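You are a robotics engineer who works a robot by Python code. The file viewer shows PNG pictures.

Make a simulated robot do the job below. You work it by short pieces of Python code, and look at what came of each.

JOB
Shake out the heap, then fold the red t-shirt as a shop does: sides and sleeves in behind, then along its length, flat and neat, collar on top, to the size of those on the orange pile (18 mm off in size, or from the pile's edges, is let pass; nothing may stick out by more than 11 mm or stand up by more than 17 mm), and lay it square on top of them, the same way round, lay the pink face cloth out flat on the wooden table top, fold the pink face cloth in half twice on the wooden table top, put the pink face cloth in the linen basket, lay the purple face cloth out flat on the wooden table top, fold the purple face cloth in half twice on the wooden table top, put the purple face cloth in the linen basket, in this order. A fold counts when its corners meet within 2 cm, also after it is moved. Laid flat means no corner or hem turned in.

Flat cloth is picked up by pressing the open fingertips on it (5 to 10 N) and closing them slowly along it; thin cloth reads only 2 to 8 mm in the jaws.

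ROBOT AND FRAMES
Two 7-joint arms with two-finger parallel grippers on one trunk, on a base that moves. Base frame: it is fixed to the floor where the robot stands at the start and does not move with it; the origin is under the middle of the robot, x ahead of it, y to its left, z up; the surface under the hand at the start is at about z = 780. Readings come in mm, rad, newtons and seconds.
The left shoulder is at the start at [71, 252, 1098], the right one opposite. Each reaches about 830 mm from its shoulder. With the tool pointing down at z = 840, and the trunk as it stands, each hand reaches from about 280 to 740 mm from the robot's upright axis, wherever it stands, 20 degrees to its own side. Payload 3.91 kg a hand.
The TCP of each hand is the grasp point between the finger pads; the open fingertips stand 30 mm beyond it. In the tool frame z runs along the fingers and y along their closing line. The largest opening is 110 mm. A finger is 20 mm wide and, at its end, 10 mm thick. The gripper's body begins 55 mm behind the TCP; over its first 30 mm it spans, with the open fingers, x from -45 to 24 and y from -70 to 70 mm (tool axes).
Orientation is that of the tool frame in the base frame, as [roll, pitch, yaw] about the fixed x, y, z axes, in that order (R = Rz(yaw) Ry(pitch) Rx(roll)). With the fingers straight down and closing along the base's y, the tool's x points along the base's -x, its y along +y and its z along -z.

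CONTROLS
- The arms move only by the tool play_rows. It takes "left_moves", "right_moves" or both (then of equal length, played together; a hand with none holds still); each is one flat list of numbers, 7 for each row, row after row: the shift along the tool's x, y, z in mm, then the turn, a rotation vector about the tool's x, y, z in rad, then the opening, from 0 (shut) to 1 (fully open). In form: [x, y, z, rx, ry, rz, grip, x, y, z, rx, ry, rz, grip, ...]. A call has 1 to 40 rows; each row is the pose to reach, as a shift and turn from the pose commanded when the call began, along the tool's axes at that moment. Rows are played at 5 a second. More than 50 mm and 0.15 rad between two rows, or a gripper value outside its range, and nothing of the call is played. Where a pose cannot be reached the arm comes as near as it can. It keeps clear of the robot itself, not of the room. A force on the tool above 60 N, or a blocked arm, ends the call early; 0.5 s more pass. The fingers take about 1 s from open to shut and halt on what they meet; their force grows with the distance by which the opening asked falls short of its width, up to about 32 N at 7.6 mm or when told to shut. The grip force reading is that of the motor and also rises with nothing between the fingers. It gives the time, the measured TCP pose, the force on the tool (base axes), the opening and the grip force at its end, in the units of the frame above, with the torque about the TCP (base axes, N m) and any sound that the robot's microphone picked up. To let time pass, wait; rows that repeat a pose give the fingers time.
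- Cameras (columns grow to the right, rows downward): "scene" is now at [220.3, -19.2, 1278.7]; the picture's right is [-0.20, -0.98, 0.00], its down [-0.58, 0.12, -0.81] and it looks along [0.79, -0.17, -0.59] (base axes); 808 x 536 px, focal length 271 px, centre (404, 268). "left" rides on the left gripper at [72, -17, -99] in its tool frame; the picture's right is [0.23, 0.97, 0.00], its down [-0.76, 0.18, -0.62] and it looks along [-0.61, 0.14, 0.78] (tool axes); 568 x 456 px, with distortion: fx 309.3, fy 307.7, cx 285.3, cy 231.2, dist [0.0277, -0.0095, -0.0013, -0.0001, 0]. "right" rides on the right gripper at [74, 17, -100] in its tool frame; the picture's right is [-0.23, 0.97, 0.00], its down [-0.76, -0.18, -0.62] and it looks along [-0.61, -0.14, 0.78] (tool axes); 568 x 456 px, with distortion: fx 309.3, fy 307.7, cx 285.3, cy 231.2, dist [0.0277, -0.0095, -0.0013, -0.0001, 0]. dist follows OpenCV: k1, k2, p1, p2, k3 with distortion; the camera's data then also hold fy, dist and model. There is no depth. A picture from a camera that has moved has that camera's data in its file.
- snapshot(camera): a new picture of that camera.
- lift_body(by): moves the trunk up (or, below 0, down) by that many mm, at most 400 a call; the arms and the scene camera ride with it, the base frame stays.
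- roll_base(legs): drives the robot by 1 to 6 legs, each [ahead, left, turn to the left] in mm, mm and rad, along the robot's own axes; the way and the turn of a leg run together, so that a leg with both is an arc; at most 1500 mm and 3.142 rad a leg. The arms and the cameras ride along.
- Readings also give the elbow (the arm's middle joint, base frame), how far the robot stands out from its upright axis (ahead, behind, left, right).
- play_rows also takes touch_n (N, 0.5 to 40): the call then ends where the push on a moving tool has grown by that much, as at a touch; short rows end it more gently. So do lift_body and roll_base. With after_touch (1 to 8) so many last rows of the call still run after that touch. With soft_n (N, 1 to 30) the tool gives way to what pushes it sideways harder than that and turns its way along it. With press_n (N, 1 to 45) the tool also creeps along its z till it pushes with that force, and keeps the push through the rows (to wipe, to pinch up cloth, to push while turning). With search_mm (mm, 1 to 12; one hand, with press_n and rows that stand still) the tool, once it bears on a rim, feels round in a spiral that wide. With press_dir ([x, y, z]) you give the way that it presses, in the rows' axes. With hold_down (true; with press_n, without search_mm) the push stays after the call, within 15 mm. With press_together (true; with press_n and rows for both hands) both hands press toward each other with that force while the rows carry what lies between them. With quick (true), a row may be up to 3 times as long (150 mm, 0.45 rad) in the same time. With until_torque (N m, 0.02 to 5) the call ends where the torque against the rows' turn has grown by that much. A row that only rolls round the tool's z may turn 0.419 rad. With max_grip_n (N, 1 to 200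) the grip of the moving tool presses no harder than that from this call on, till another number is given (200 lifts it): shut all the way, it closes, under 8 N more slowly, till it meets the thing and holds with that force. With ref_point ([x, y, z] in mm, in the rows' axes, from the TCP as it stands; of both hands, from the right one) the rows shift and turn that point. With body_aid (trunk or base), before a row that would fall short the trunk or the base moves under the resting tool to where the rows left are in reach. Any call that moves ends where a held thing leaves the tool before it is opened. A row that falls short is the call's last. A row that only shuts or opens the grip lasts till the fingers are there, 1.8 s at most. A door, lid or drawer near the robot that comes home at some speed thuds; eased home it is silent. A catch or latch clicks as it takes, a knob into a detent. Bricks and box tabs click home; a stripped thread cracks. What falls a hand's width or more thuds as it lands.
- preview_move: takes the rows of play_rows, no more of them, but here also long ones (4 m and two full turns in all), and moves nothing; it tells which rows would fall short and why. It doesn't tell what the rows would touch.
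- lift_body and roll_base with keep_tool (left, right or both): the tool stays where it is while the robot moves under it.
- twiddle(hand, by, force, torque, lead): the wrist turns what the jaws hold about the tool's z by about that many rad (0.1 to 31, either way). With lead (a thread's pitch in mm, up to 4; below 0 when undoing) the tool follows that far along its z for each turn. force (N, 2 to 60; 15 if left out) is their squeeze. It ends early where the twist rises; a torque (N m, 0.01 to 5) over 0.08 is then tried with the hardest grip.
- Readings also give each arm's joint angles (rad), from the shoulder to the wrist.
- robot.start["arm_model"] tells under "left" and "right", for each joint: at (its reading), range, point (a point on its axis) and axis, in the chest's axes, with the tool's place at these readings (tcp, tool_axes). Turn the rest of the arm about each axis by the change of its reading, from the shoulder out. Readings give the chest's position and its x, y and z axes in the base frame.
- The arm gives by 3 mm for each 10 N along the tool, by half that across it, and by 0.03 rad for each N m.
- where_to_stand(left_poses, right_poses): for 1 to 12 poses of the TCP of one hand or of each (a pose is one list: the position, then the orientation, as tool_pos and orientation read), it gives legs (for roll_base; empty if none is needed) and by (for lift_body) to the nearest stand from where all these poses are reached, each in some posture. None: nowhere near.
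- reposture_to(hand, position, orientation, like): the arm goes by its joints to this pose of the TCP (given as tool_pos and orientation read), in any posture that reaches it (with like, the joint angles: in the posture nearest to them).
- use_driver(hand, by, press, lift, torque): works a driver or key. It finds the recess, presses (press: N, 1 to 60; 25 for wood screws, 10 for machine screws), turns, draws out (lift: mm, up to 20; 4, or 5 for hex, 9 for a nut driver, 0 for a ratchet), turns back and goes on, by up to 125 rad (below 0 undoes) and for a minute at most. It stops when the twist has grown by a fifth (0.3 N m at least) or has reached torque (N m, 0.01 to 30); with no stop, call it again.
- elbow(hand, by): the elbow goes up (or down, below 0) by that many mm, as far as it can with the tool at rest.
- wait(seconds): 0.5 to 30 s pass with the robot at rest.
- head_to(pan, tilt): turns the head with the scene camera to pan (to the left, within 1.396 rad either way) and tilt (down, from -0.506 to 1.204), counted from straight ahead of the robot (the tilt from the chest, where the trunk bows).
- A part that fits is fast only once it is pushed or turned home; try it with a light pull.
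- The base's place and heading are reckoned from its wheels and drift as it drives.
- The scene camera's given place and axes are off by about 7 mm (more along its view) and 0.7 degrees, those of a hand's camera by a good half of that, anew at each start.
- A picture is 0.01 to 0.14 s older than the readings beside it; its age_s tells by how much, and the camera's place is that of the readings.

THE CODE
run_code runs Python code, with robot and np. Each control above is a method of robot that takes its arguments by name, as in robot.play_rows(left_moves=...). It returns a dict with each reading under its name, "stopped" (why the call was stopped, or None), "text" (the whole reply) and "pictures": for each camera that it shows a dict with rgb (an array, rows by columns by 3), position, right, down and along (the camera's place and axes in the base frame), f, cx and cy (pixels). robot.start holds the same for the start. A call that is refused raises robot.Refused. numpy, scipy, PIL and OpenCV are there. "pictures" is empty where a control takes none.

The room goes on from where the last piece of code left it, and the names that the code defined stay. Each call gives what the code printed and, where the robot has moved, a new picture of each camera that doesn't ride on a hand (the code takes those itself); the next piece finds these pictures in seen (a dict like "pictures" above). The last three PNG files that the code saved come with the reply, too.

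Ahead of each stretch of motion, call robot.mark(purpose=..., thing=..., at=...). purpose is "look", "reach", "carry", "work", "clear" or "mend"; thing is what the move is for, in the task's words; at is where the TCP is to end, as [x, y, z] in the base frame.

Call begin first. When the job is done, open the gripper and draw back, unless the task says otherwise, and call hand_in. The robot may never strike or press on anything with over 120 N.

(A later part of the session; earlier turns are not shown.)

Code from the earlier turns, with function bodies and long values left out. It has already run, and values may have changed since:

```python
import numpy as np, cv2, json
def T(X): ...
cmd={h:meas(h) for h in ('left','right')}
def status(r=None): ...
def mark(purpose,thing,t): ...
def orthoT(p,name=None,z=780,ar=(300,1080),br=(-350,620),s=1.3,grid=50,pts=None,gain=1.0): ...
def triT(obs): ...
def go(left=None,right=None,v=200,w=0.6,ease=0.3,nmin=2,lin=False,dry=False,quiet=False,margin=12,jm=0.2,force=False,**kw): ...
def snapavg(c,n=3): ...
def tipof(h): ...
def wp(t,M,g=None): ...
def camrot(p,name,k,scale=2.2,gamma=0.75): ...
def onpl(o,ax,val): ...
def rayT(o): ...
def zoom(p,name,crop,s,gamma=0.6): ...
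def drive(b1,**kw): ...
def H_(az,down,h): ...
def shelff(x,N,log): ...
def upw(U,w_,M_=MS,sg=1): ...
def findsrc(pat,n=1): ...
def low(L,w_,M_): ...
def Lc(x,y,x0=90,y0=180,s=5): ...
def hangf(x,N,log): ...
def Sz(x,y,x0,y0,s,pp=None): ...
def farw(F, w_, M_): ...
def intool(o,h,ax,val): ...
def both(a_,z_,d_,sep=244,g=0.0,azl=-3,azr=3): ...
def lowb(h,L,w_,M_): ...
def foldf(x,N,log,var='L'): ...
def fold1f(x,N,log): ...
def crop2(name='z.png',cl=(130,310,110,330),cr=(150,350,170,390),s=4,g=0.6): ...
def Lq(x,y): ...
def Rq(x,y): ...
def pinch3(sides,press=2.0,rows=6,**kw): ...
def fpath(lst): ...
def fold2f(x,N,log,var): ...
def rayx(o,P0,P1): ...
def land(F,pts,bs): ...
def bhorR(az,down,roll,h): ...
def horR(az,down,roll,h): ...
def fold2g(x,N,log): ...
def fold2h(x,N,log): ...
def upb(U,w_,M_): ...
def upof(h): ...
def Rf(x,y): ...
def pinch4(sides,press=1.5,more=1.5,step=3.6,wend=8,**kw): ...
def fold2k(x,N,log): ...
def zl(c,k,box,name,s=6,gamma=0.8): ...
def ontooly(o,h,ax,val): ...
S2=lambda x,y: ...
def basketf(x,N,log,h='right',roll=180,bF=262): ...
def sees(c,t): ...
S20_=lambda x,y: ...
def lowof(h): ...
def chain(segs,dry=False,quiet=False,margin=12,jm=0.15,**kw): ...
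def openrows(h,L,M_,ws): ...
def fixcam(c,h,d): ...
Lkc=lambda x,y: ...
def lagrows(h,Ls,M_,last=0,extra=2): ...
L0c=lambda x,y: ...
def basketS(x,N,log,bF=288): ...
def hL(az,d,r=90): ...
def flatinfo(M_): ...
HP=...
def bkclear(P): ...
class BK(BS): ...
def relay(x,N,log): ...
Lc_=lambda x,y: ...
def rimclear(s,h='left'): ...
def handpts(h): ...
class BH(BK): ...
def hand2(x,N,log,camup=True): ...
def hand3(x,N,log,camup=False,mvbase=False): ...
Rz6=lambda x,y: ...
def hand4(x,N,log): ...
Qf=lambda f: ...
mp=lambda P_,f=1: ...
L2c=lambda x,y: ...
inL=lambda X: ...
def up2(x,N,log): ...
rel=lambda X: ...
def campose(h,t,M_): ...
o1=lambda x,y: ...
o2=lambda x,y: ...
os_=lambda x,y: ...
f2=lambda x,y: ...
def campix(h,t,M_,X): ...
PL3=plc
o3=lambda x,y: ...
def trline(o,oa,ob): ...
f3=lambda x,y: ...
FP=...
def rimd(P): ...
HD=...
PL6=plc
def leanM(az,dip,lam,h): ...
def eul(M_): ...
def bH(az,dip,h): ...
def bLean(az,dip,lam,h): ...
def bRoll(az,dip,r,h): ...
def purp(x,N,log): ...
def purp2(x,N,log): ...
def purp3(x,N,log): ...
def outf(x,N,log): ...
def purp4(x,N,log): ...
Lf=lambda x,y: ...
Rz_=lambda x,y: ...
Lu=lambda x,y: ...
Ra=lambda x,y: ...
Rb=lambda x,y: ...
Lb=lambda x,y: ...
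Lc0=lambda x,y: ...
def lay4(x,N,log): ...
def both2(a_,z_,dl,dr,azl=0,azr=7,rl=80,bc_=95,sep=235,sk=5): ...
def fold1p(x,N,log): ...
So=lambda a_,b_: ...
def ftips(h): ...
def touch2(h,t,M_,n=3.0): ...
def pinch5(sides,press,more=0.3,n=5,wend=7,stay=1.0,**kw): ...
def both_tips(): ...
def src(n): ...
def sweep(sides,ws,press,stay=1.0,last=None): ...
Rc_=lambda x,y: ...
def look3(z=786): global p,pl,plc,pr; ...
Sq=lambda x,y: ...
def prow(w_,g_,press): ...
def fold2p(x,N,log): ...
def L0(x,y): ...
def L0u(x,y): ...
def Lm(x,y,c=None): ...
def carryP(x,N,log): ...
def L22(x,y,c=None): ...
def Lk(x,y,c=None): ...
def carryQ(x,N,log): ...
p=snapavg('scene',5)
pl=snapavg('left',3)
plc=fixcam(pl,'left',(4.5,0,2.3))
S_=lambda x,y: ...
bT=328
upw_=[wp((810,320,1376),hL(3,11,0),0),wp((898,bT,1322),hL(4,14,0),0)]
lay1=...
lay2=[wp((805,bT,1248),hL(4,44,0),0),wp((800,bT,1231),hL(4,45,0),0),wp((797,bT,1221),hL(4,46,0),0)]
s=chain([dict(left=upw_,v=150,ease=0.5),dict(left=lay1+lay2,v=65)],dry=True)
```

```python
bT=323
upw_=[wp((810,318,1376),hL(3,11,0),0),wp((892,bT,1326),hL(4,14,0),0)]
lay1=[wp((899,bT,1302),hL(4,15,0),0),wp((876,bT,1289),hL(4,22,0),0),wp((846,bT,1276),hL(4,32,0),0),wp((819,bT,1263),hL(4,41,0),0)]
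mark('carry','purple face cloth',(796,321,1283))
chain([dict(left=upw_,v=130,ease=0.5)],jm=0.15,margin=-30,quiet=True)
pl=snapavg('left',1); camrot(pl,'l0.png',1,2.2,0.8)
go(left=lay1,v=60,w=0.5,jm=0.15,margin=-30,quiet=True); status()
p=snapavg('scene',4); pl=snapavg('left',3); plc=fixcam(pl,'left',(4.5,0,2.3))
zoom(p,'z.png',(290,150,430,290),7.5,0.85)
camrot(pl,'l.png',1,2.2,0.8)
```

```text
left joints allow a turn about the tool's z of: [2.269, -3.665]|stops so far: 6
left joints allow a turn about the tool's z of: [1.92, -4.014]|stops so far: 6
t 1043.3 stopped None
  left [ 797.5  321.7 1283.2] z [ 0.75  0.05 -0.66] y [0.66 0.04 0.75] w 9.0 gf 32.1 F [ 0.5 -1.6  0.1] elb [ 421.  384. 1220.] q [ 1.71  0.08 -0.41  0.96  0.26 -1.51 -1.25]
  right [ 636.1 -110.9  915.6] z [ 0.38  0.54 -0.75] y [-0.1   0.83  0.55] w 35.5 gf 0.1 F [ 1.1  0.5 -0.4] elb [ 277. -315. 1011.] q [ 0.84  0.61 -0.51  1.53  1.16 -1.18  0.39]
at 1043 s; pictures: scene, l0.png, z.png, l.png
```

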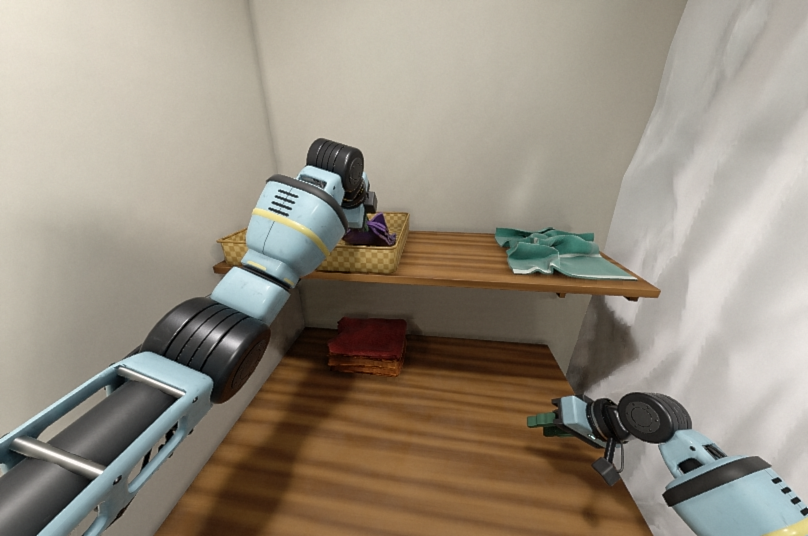

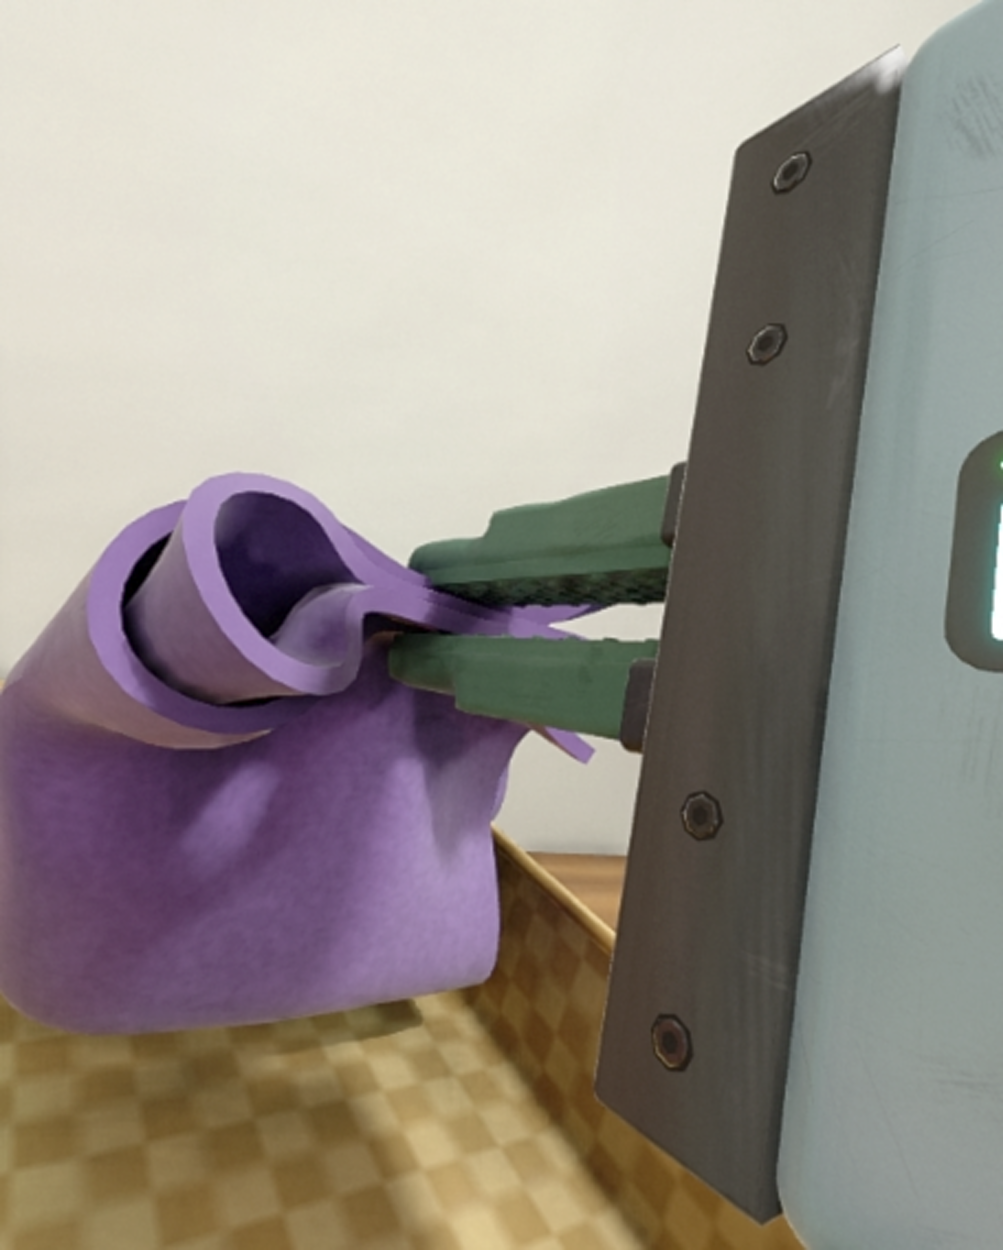

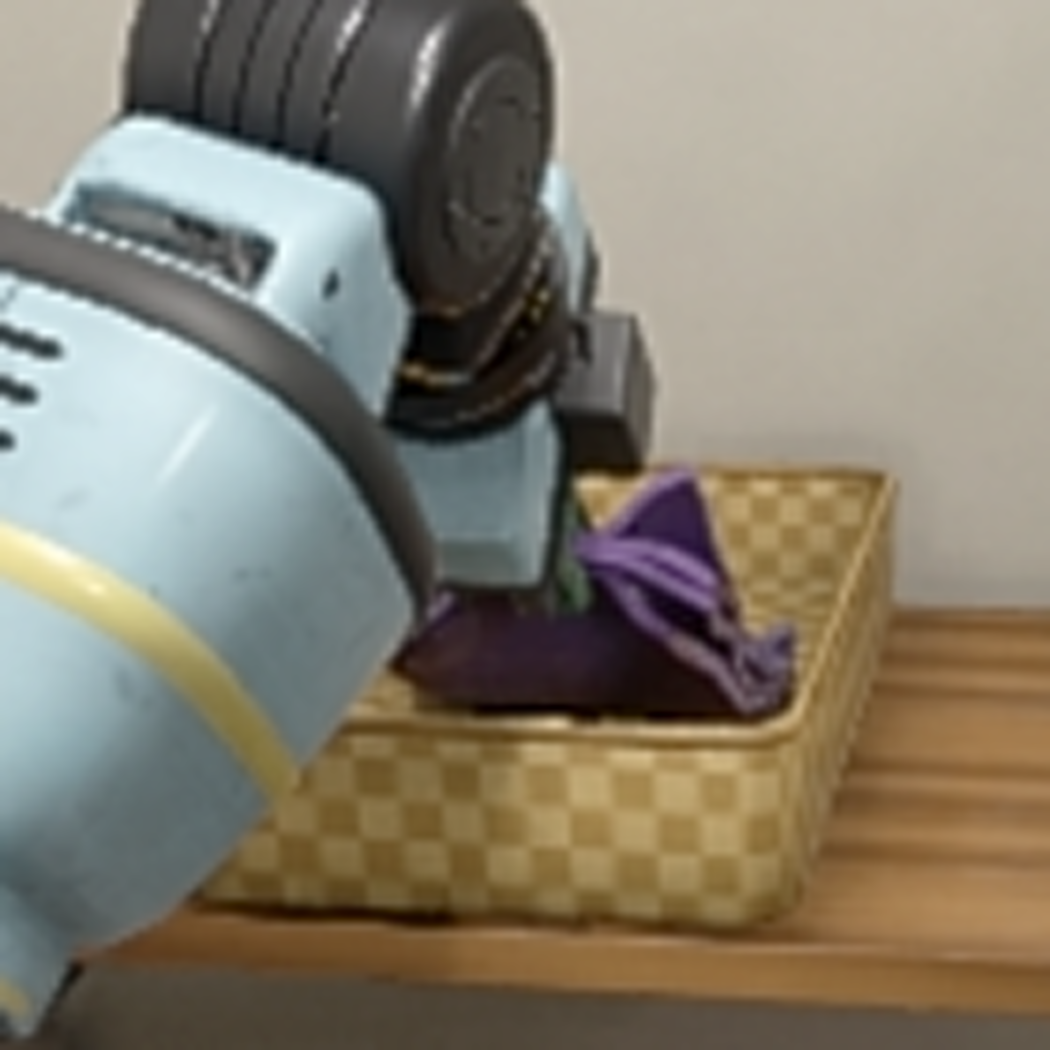

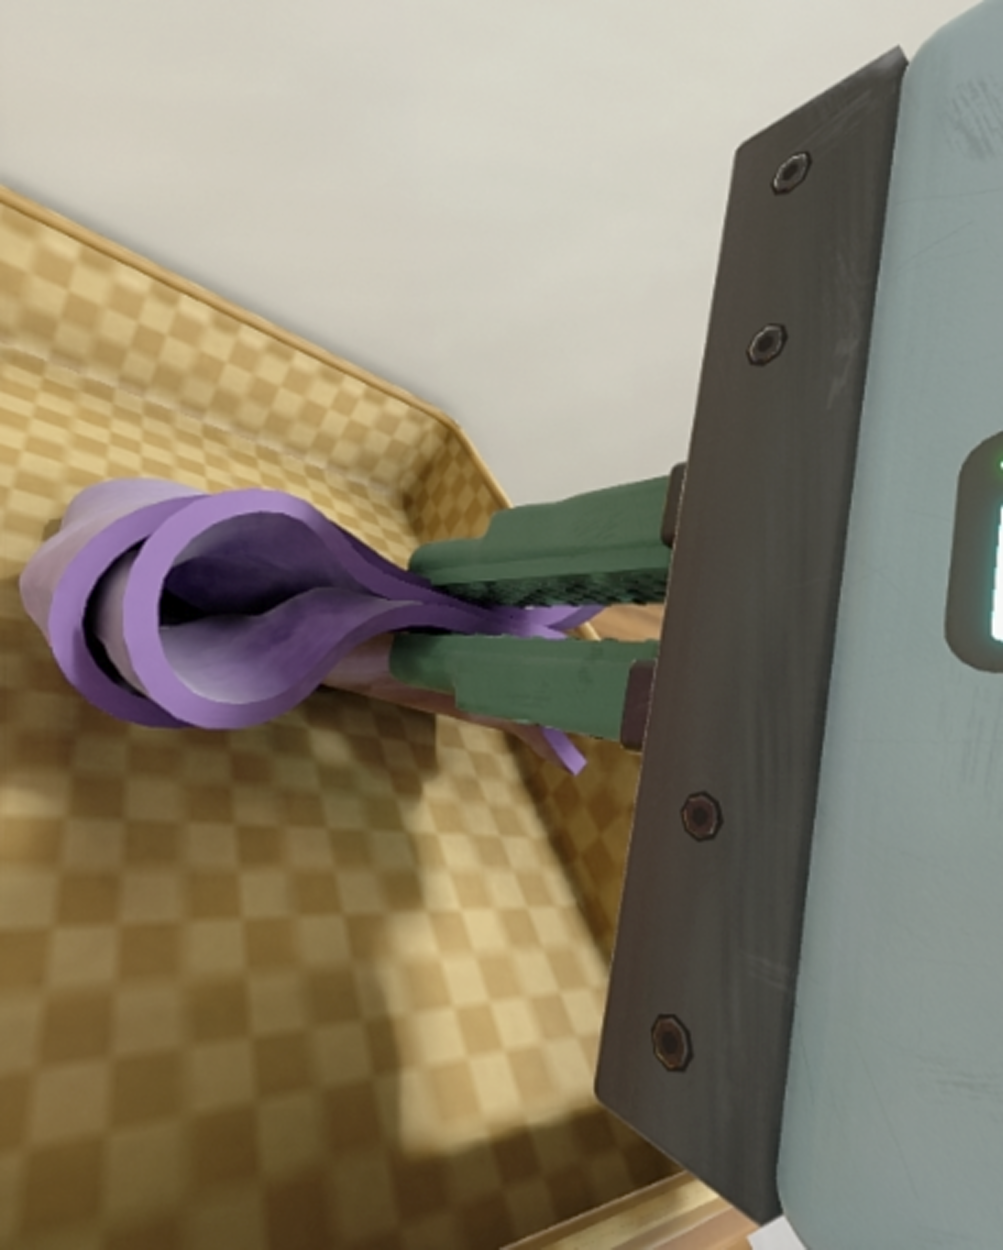

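```python
lay2=[wp((805,325,1248),hL(4,44,0),0),wp((799,327,1231),hL(4,45,0),0),wp((796,328,1221),hL(4,46,0),0)]
s=go(left=lay2,v=50,w=0.5,dry=True); print([int(rimd(p_+HD@M_.T).min()) for p_,M_,_ in s['left']])
print('rim seen',[onpl(Lk(*q,c=plc),2,1246) for q in ((540,1245),(690,1185))])
mark('carry','purple face cloth',(775,327,1243))
go(left=lay2,v=50,w=0.5,jm=0.15,margin=-30,quiet=True,touch_n=4); status()
p=snapavg('scene',4); pl=snapavg('left',3); plc=fixcam(pl,'left',(4.5,0,2.3))
zoom(p,'z.png',(290,150,430,290),7.5,0.85)
camrot(pl,'l.png',1,2.2,0.7)
```

```text
sim left ikerr 0.1 jm 0.39 j6 {'shelf': (45, 'body'), 'basket': (-1, 'body')} q [ 1.6   0.12 -0.41  1.1   0.28 -1.62 -1.23] elb [ 417.  396. 1185.]
7 rows: every row is in reach
[17, 17, 18, 14, 11, 8, 6]
rim seen [array([ 713. ,  326.6, 1246. ]), array([ 714.4,  296.3, 1246. ])]
left joints allow a turn about the tool's z of: [2.094, -3.491]|stops so far: 6
t 1045.9 stopped None
  left [ 775.4  326.1 1242.1] z [ 0.69  0.05 -0.72] y [0.72 0.05 0.7 ] w 9.0 gf 32.0 F [-0.  -1.7  0.5] elb [ 417.  397. 1185.] q [ 1.6   0.12 -0.41  1.1   0.28 -1.62 -1.23]
  right [ 636.  -111.   915.6] z [ 0.38  0.54 -0.75] y [-0.1   0.83  0.55] w 35.5 gf 0.1 F [ 0.9  0.3 -0.5] elb [ 277. -315. 1011.] q [ 0.84  0.61 -0.51  1.53  1.16 -1.18  0.39]
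at 1046 s; pictures: scene, z.png, l.png
```

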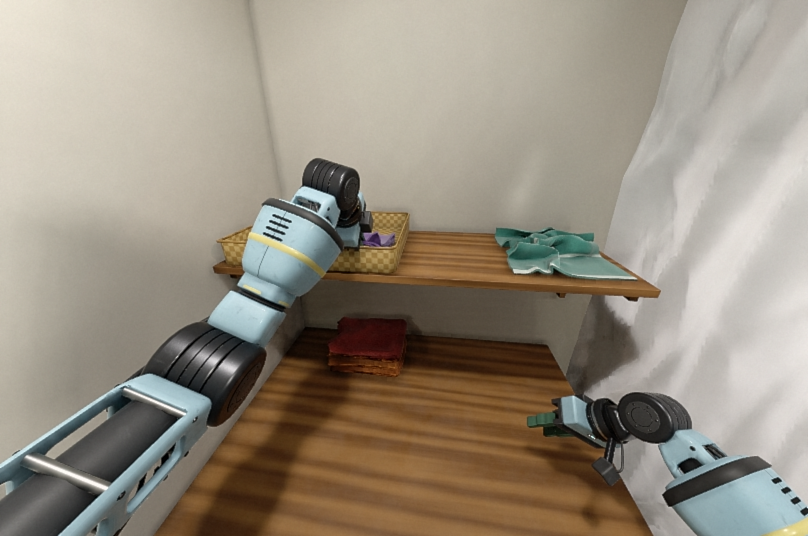

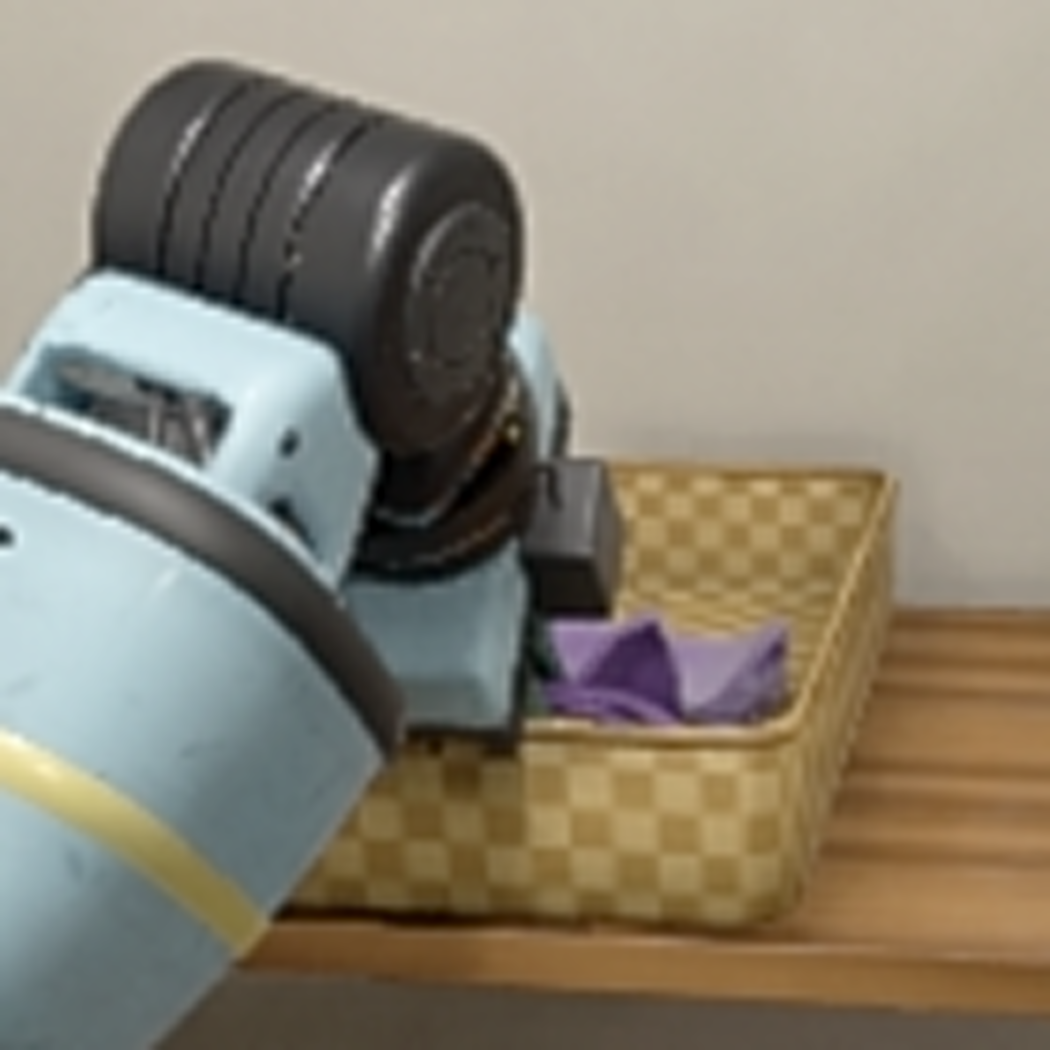

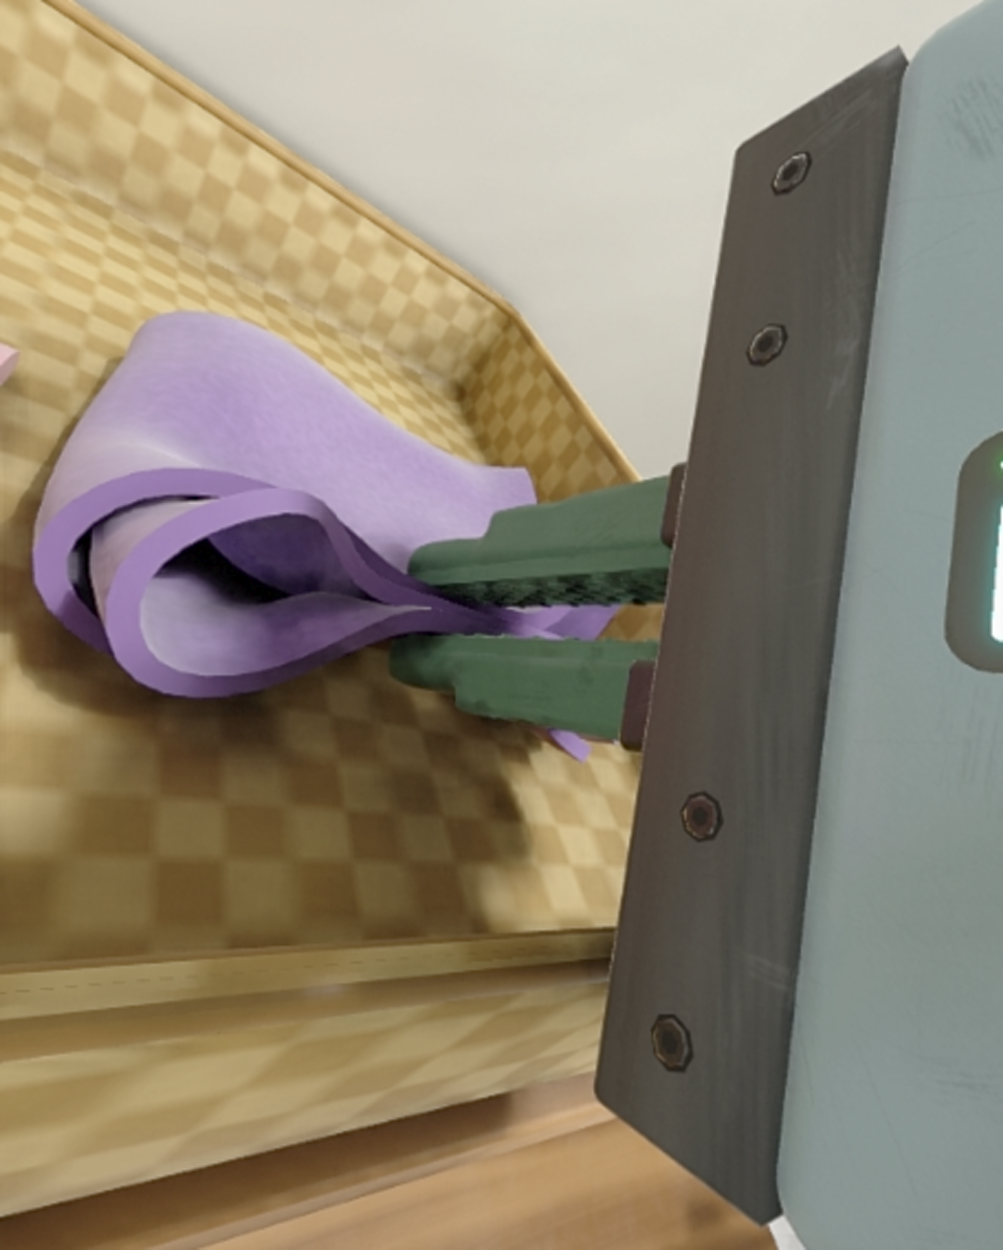

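```python
M_=cmd['left'][1]; L_=tipof('left')-M_[:,1]*4.5
t0=L_+M_[:,1]*16
t1=t0-22*M_[:,2]; t2=t0-46*M_[:,2]+np.array([0,0,1.])
segs=[dict(left=openrows('left',L_,M_,[17,25,32]),rows=True),dict(left=[wp(t1,M_,0.31),wp(t2,M_,0.31)],v=40,ease=0.2)]
s=chain(segs,dry=True); print([int(rimd(p_+HD@Mx.T).min()) for p_,Mx,_ in s['left']],t2)
mark('clear','purple face cloth',t2-30*M_[:,2])
chain(segs,margin=-20,jm=0.1,quiet=True); status()
robot.wait(seconds=0.6)
p=snapavg('scene',4); pl=snapavg('left',4); plc=fixcam(pl,'left',(4.5,0,2.3)); V1=plc
zoom(p,'z.png',(290,150,430,290),7.5,0.85)
camrot(pl,'l.png',1,2.2,0.7)
```

```text
sim left ikerr 0.1 jm 0.27 j6 {'shelf': (47, 'body'), 'basket': (0, 'body')} q [ 1.65  0.12 -0.4   1.16  0.29 -1.74 -1.22] elb [ 419.  398. 1202.]
11 rows every row is in reach
[7, 6, 7, 7, 11, 18, 26, 34, 41, 49, 53] [ 772.38  326.35 1263.08]
left joints allow a turn about the tool's z of: [2.094, -3.316]|stops so far: 6
t 1048.6 stopped None
  left [ 751.9  324.5 1284.4] z [ 0.69  0.05 -0.72] y [0.72 0.05 0.7 ] w 32.2 gf 0.0 F [-0.  -1.7 -0.1] elb [ 418.  398. 1202.] q [ 1.65  0.12 -0.4   1.17  0.3  -1.74 -1.22]
  right [ 636.1 -111.   915.6] z [ 0.38  0.54 -0.75] y [-0.1   0.83  0.55] w 35.5 gf 0.0 F [ 1.   0.2 -0.4] elb [ 277. -315. 1011.] q [ 0.84  0.61 -0.51  1.53  1.16 -1.18  0.39]
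at 1049 s; pictures: scene, z.png, l.png
```

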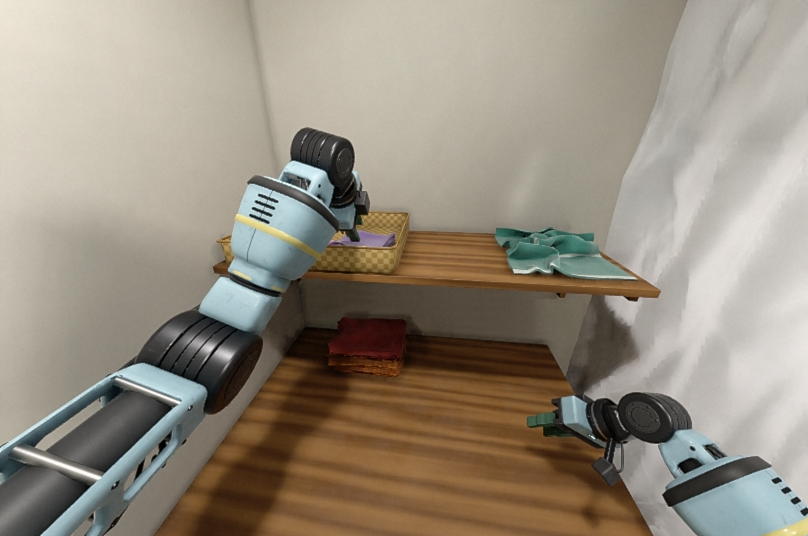

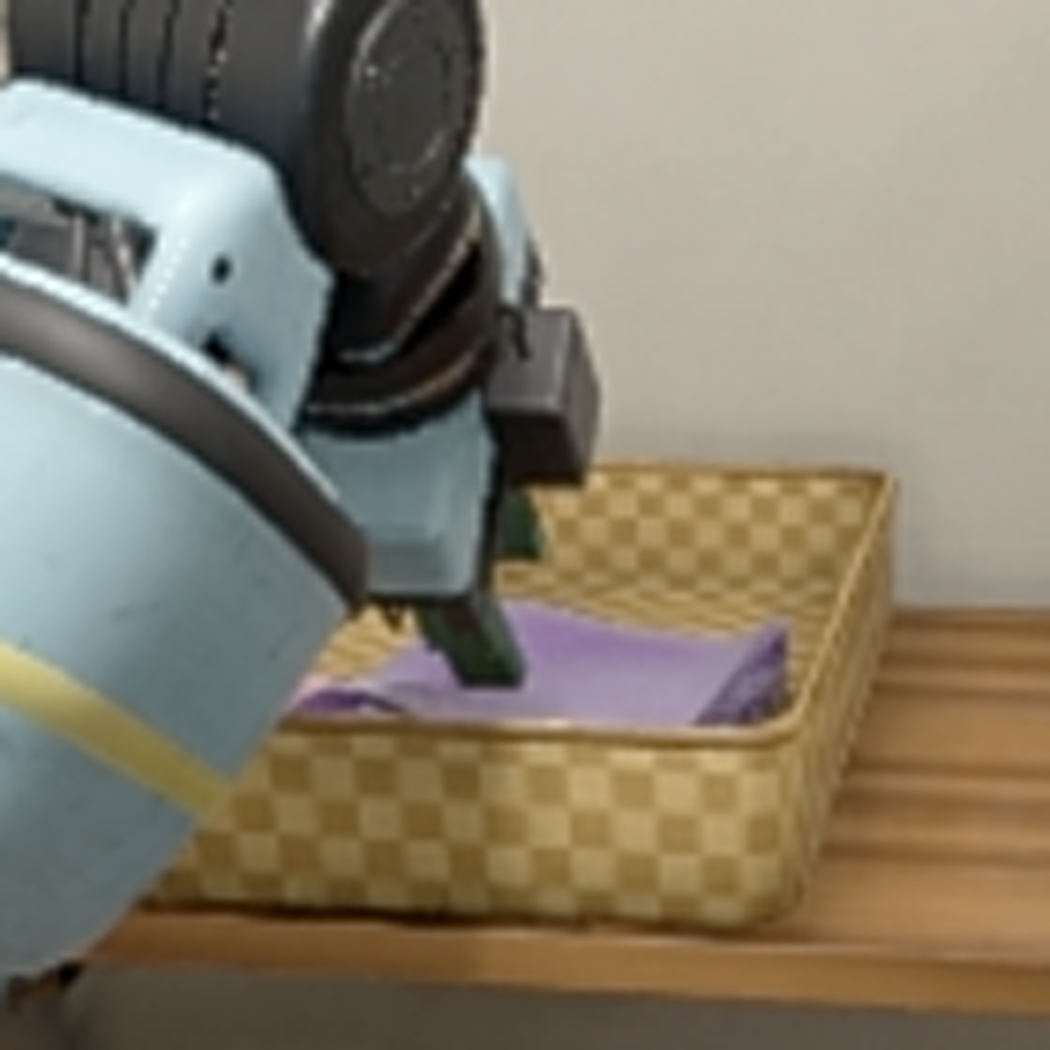

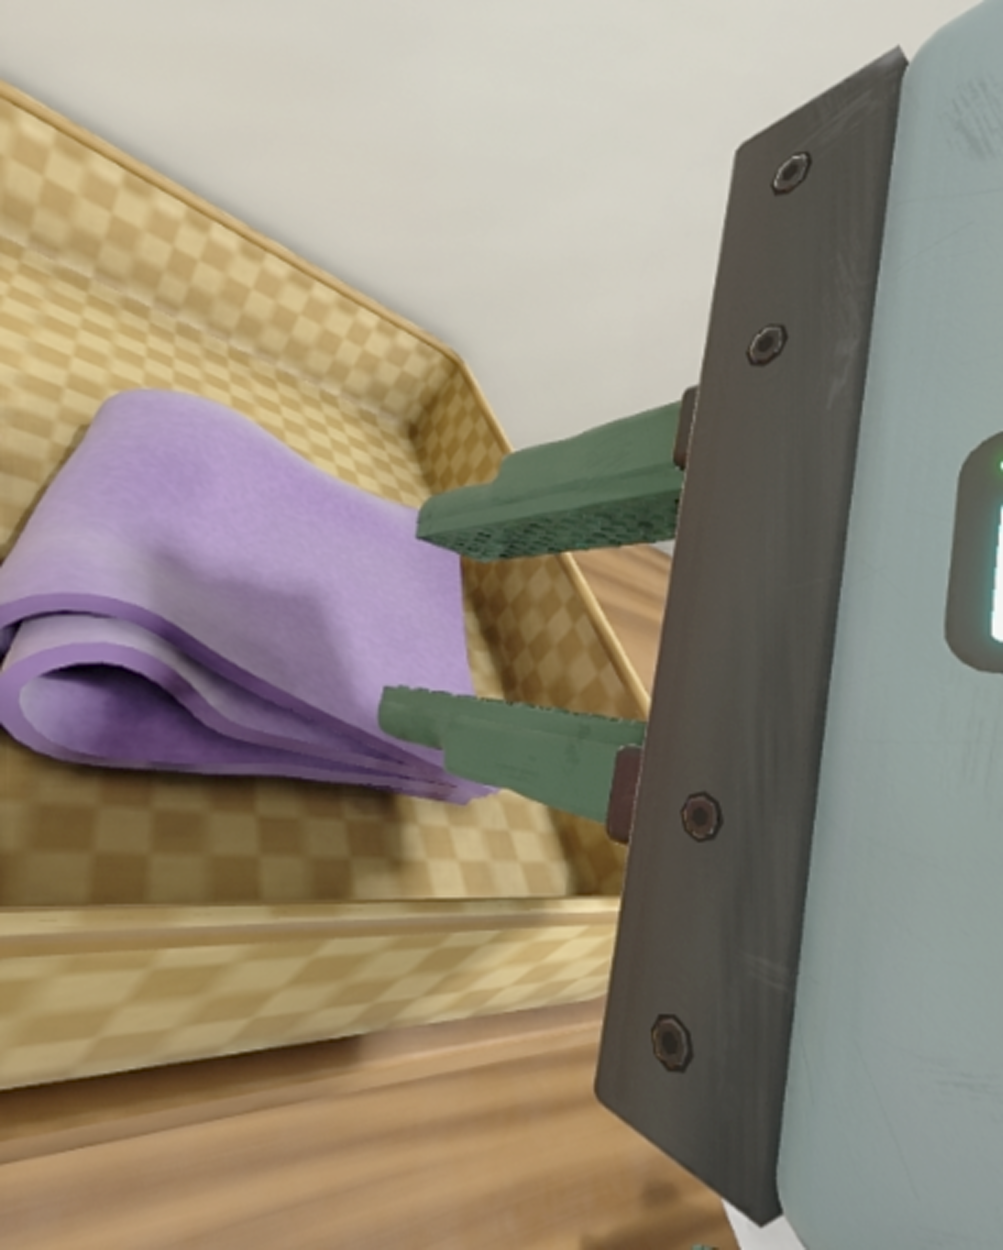

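```python
Lz1=zl(V1,1,(380,720,560,840),'l0.png',12,0.7)
Xc=np.array([768,277,1203.])
t=np.array([772,250,1272.]); Mv=hL(14,47,0)
print(campose('left',t,Mv).round(),campix('left',t,Mv,Xc))
s=go(left=[wp(t,Mv,0.4)],v=100,w=0.5,dry=True); print(rimclear(s))
mark('clear','purple face cloth',t-30*Mv[:,2])
go(left=[wp(t,Mv,0.4)],v=100,w=0.5,margin=-5,jm=0.1,quiet=True); status()
pl=snapavg('left',6); V2=fixcam(pl,'left',(4.5,0,2.3))
camrot(pl,'l.png',1,2.2,0.7)
```

```text
[ 657.  296. 1355.] [179.87 203.43]
  sim left ikerr 0.1 jm 0.25 j6 {'basket': (38, 'body')} q [ 1.76 -0.07 -0.49  0.96  0.15 -1.75 -0.99] elb [ 420.  333. 1237.]
6 rows: every row is in reach
59.8
left joints allow a turn about the tool's z of: [2.269, -2.618]|stops so far: 6
t 1051.3 stopped None
  left [ 753.5  246.1 1293.8] z [ 0.66  0.16 -0.73] y [0.71 0.17 0.68] w 44.2 gf 0.1 F [-0.  -1.7  0.1] elb [ 420.  334. 1238.] q [ 1.76 -0.07 -0.49  0.96  0.15 -1.75 -0.99]
  right [ 636.1 -110.9  915.6] z [ 0.38  0.54 -0.75] y [-0.1   0.83  0.55] w 35.5 gf 0.0 F [ 0.7  0.4 -0.3] elb [ 277. -315. 1011.] q [ 0.84  0.61 -0.51  1.53  1.16 -1.18  0.39]
at 1051 s; pictures: scene, l0.png, l.png
```

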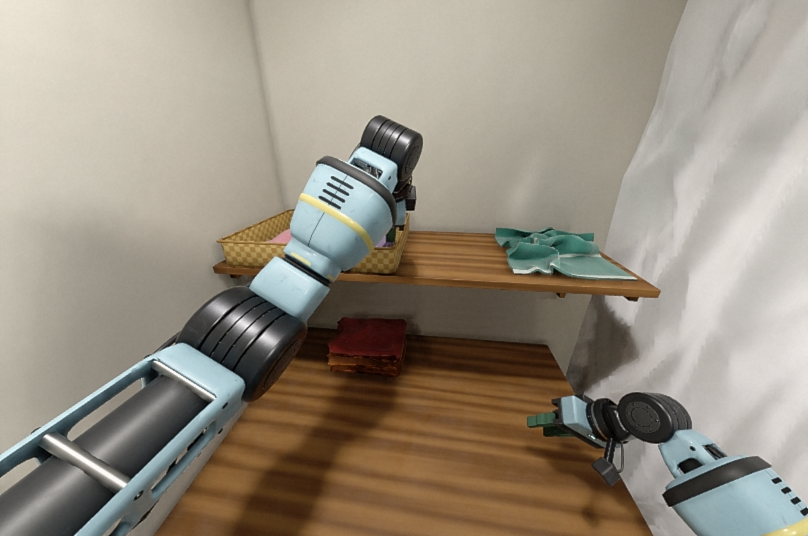

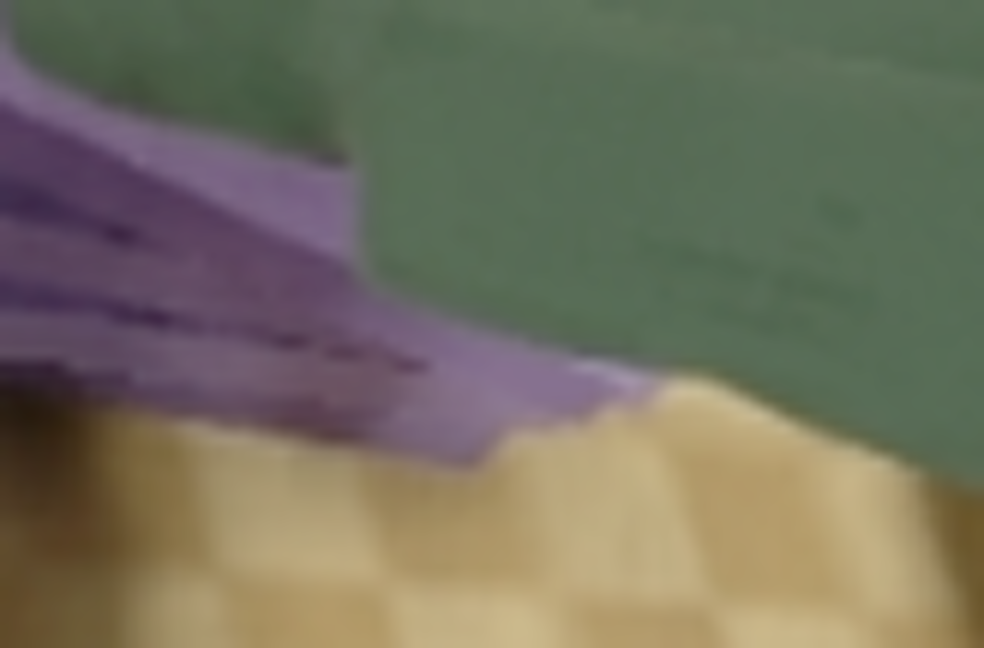

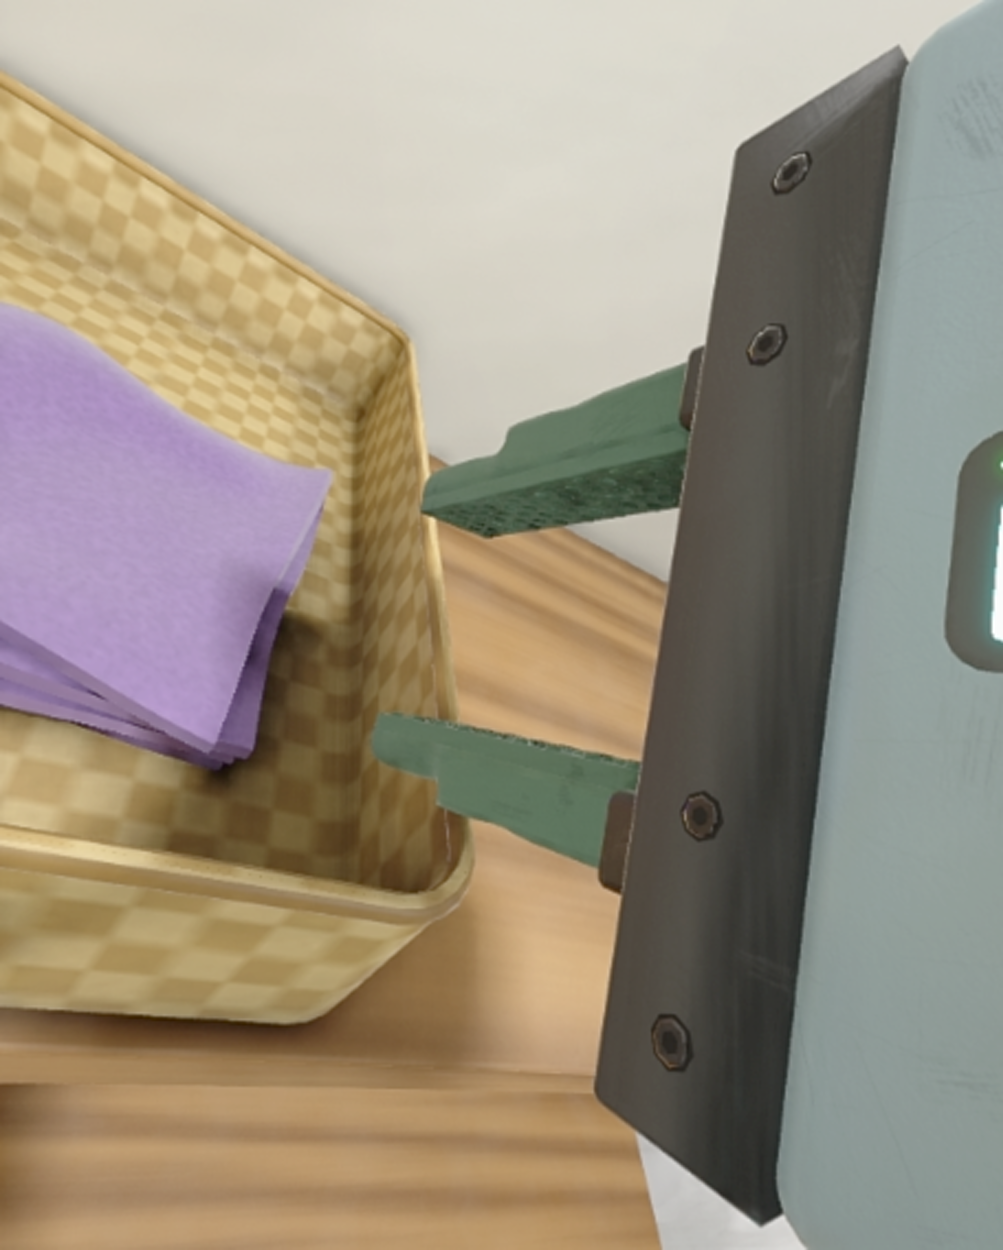

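```python
pl=snapavg('left',10); V2=fixcam(pl,'left',(4.5,0,2.3))
Lz2=zl(V2,1,(150,690,290,800),'l.png',16,0.7)
```

```text
at 1051 s; pictures: l.png
```

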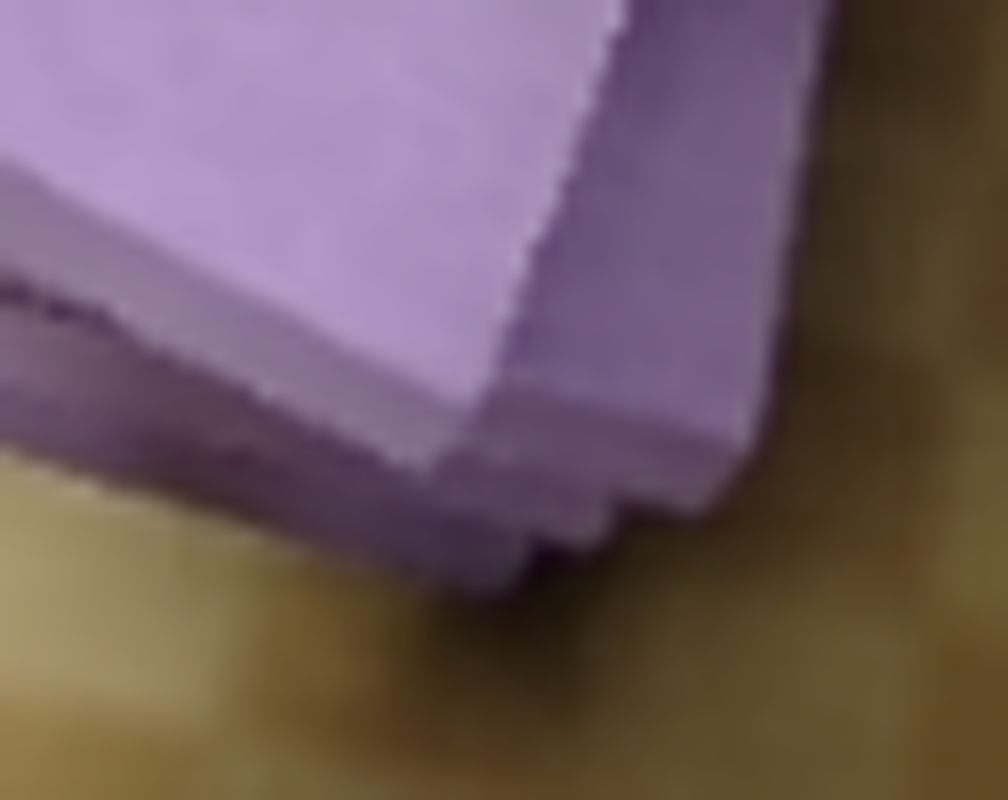

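```python
print('L1 tri',triT([Lz2(510,568),Lz1(490,447)]),'L3 tri',triT([Lz2(725,478),Lz1(655,392)]),'L2 tri',triT([Lz2(600,520),Lz1(560,415)]))
P4={}
for nm,q_,z_ in (('1',(510,568),1197),('2',(600,520),1201),('3',(725,478),1205),('4',(450,440),1209.5)):
    P4[nm]=onpl(Lz2(*q_),2,z_); print(nm,P4[nm])
import itertools
print({a_+b_:(round(float(np.linalg.norm((P4[a_]-P4[b_])[:2])),1),round(float(np.linalg.norm(P4[a_]-P4[b_])),1)) for a_,b_ in itertools.combinations('1234',2)})
# height of the top corner: its ray in view 2 must meet the top hem's line in view 1
h1=[rayT(Lz1(*q_)) for q_ in ((100,150),(350,280))]; n_=np.cross(h1[0][1],h1[1][1]); X0,d=rayT(Lz2(470,408)); tt=(h1[0][0]-X0)@n_/(d@n_); print('top surface corner',(X0+tt*d).round(1))
print('far corner',[onpl(Lk(331,470,V2),2,z_) for z_ in (1215,1222)])
p=snapavg('scene',3); zoom(p,'z.png',(200,190,430,290),4.5,0.85)
```

```text
L1 tri (array([ 773.5,  275.1, 1196.6]), [0.3, 0.3]) L3 tri (array([ 771.3,  270.9, 1207.1]), [0.6, 0.6]) L2 tri (array([ 772.8,  273.5, 1201.4]), [0.4, 0.4])
1 [ 773.6  275.2 1197. ]
2 [ 773.6  273.4 1201. ]
3 [ 773.8  270.3 1205. ]
4 [ 768.3  280.7 1209.5]
{'12': (1.8, 4.4), '13': (4.9, 9.4), '14': (7.6, 14.6), '23': (3.1, 5.1), '24': (9.0, 12.4), '34': (11.8, 12.6)}
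top surface corner [ 776.8  278.8 1200.9]
far corner [array([ 920.6,  267.6, 1215. ]), array([ 907.2,  269.6, 1222. ])]
at 1051 s; pictures: z.png
```

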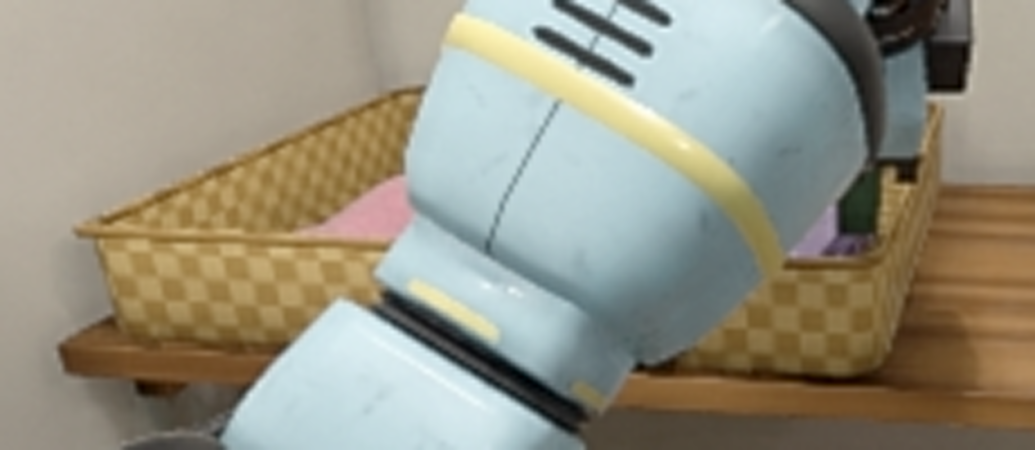

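```python
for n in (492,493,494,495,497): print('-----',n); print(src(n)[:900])
camrot(PL6,'l.png',1,2.2,0.7); orthoT(PL6,'o.png',z=1210,ar=(690,920),br=(360,590),s=4.5,grid=20)
print([ (k,T(globals()[k]['position']).round()) for k in ('PL2','PL3','PL4','PL5','PL6') if k in globals()])
camrot(PL3,'l0.png',1,2.2,0.7)
```

```text
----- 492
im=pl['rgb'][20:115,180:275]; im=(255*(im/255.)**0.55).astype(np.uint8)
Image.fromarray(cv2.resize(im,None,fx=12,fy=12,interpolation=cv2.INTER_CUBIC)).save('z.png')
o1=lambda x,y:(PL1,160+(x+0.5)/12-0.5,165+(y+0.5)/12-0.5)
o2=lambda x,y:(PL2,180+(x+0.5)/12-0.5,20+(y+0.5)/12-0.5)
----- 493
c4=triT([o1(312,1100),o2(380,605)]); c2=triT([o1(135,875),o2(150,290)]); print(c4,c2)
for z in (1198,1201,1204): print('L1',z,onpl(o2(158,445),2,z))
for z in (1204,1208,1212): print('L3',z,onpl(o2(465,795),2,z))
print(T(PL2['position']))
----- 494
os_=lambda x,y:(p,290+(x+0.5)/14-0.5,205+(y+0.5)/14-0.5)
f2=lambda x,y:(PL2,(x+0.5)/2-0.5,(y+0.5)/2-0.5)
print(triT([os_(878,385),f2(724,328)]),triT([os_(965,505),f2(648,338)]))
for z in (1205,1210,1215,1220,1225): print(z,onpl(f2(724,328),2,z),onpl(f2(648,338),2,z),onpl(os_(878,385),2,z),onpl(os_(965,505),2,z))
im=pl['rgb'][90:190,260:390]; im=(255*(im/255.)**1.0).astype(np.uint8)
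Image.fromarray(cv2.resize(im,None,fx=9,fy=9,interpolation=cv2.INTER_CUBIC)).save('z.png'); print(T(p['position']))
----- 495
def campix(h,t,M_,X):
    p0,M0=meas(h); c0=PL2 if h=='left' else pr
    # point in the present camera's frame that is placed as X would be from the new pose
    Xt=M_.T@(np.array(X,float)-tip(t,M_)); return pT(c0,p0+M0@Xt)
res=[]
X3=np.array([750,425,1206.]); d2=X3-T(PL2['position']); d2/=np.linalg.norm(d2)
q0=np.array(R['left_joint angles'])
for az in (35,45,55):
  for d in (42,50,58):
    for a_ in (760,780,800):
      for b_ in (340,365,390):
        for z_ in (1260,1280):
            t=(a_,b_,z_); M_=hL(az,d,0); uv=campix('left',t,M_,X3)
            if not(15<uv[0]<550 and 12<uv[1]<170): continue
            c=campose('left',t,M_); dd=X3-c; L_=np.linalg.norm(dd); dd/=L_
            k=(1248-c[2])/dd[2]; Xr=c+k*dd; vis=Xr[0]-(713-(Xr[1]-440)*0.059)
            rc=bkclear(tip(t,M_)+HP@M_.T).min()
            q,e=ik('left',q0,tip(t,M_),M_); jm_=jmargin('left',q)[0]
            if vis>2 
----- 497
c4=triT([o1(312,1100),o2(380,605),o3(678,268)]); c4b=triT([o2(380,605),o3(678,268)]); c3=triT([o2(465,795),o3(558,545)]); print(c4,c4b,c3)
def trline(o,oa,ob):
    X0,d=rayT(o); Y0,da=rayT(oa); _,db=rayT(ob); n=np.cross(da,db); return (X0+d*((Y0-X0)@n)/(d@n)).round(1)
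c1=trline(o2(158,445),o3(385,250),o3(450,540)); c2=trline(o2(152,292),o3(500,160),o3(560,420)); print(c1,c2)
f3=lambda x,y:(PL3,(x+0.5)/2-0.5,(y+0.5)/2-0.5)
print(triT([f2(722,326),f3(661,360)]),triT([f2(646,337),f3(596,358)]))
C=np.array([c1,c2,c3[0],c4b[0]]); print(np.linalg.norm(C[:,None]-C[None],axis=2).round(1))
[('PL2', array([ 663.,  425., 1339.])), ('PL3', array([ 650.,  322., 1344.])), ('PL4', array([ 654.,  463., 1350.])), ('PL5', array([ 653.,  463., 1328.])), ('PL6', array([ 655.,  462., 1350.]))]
at 1051 s; pictures: l.png, o.png, l0.png
```

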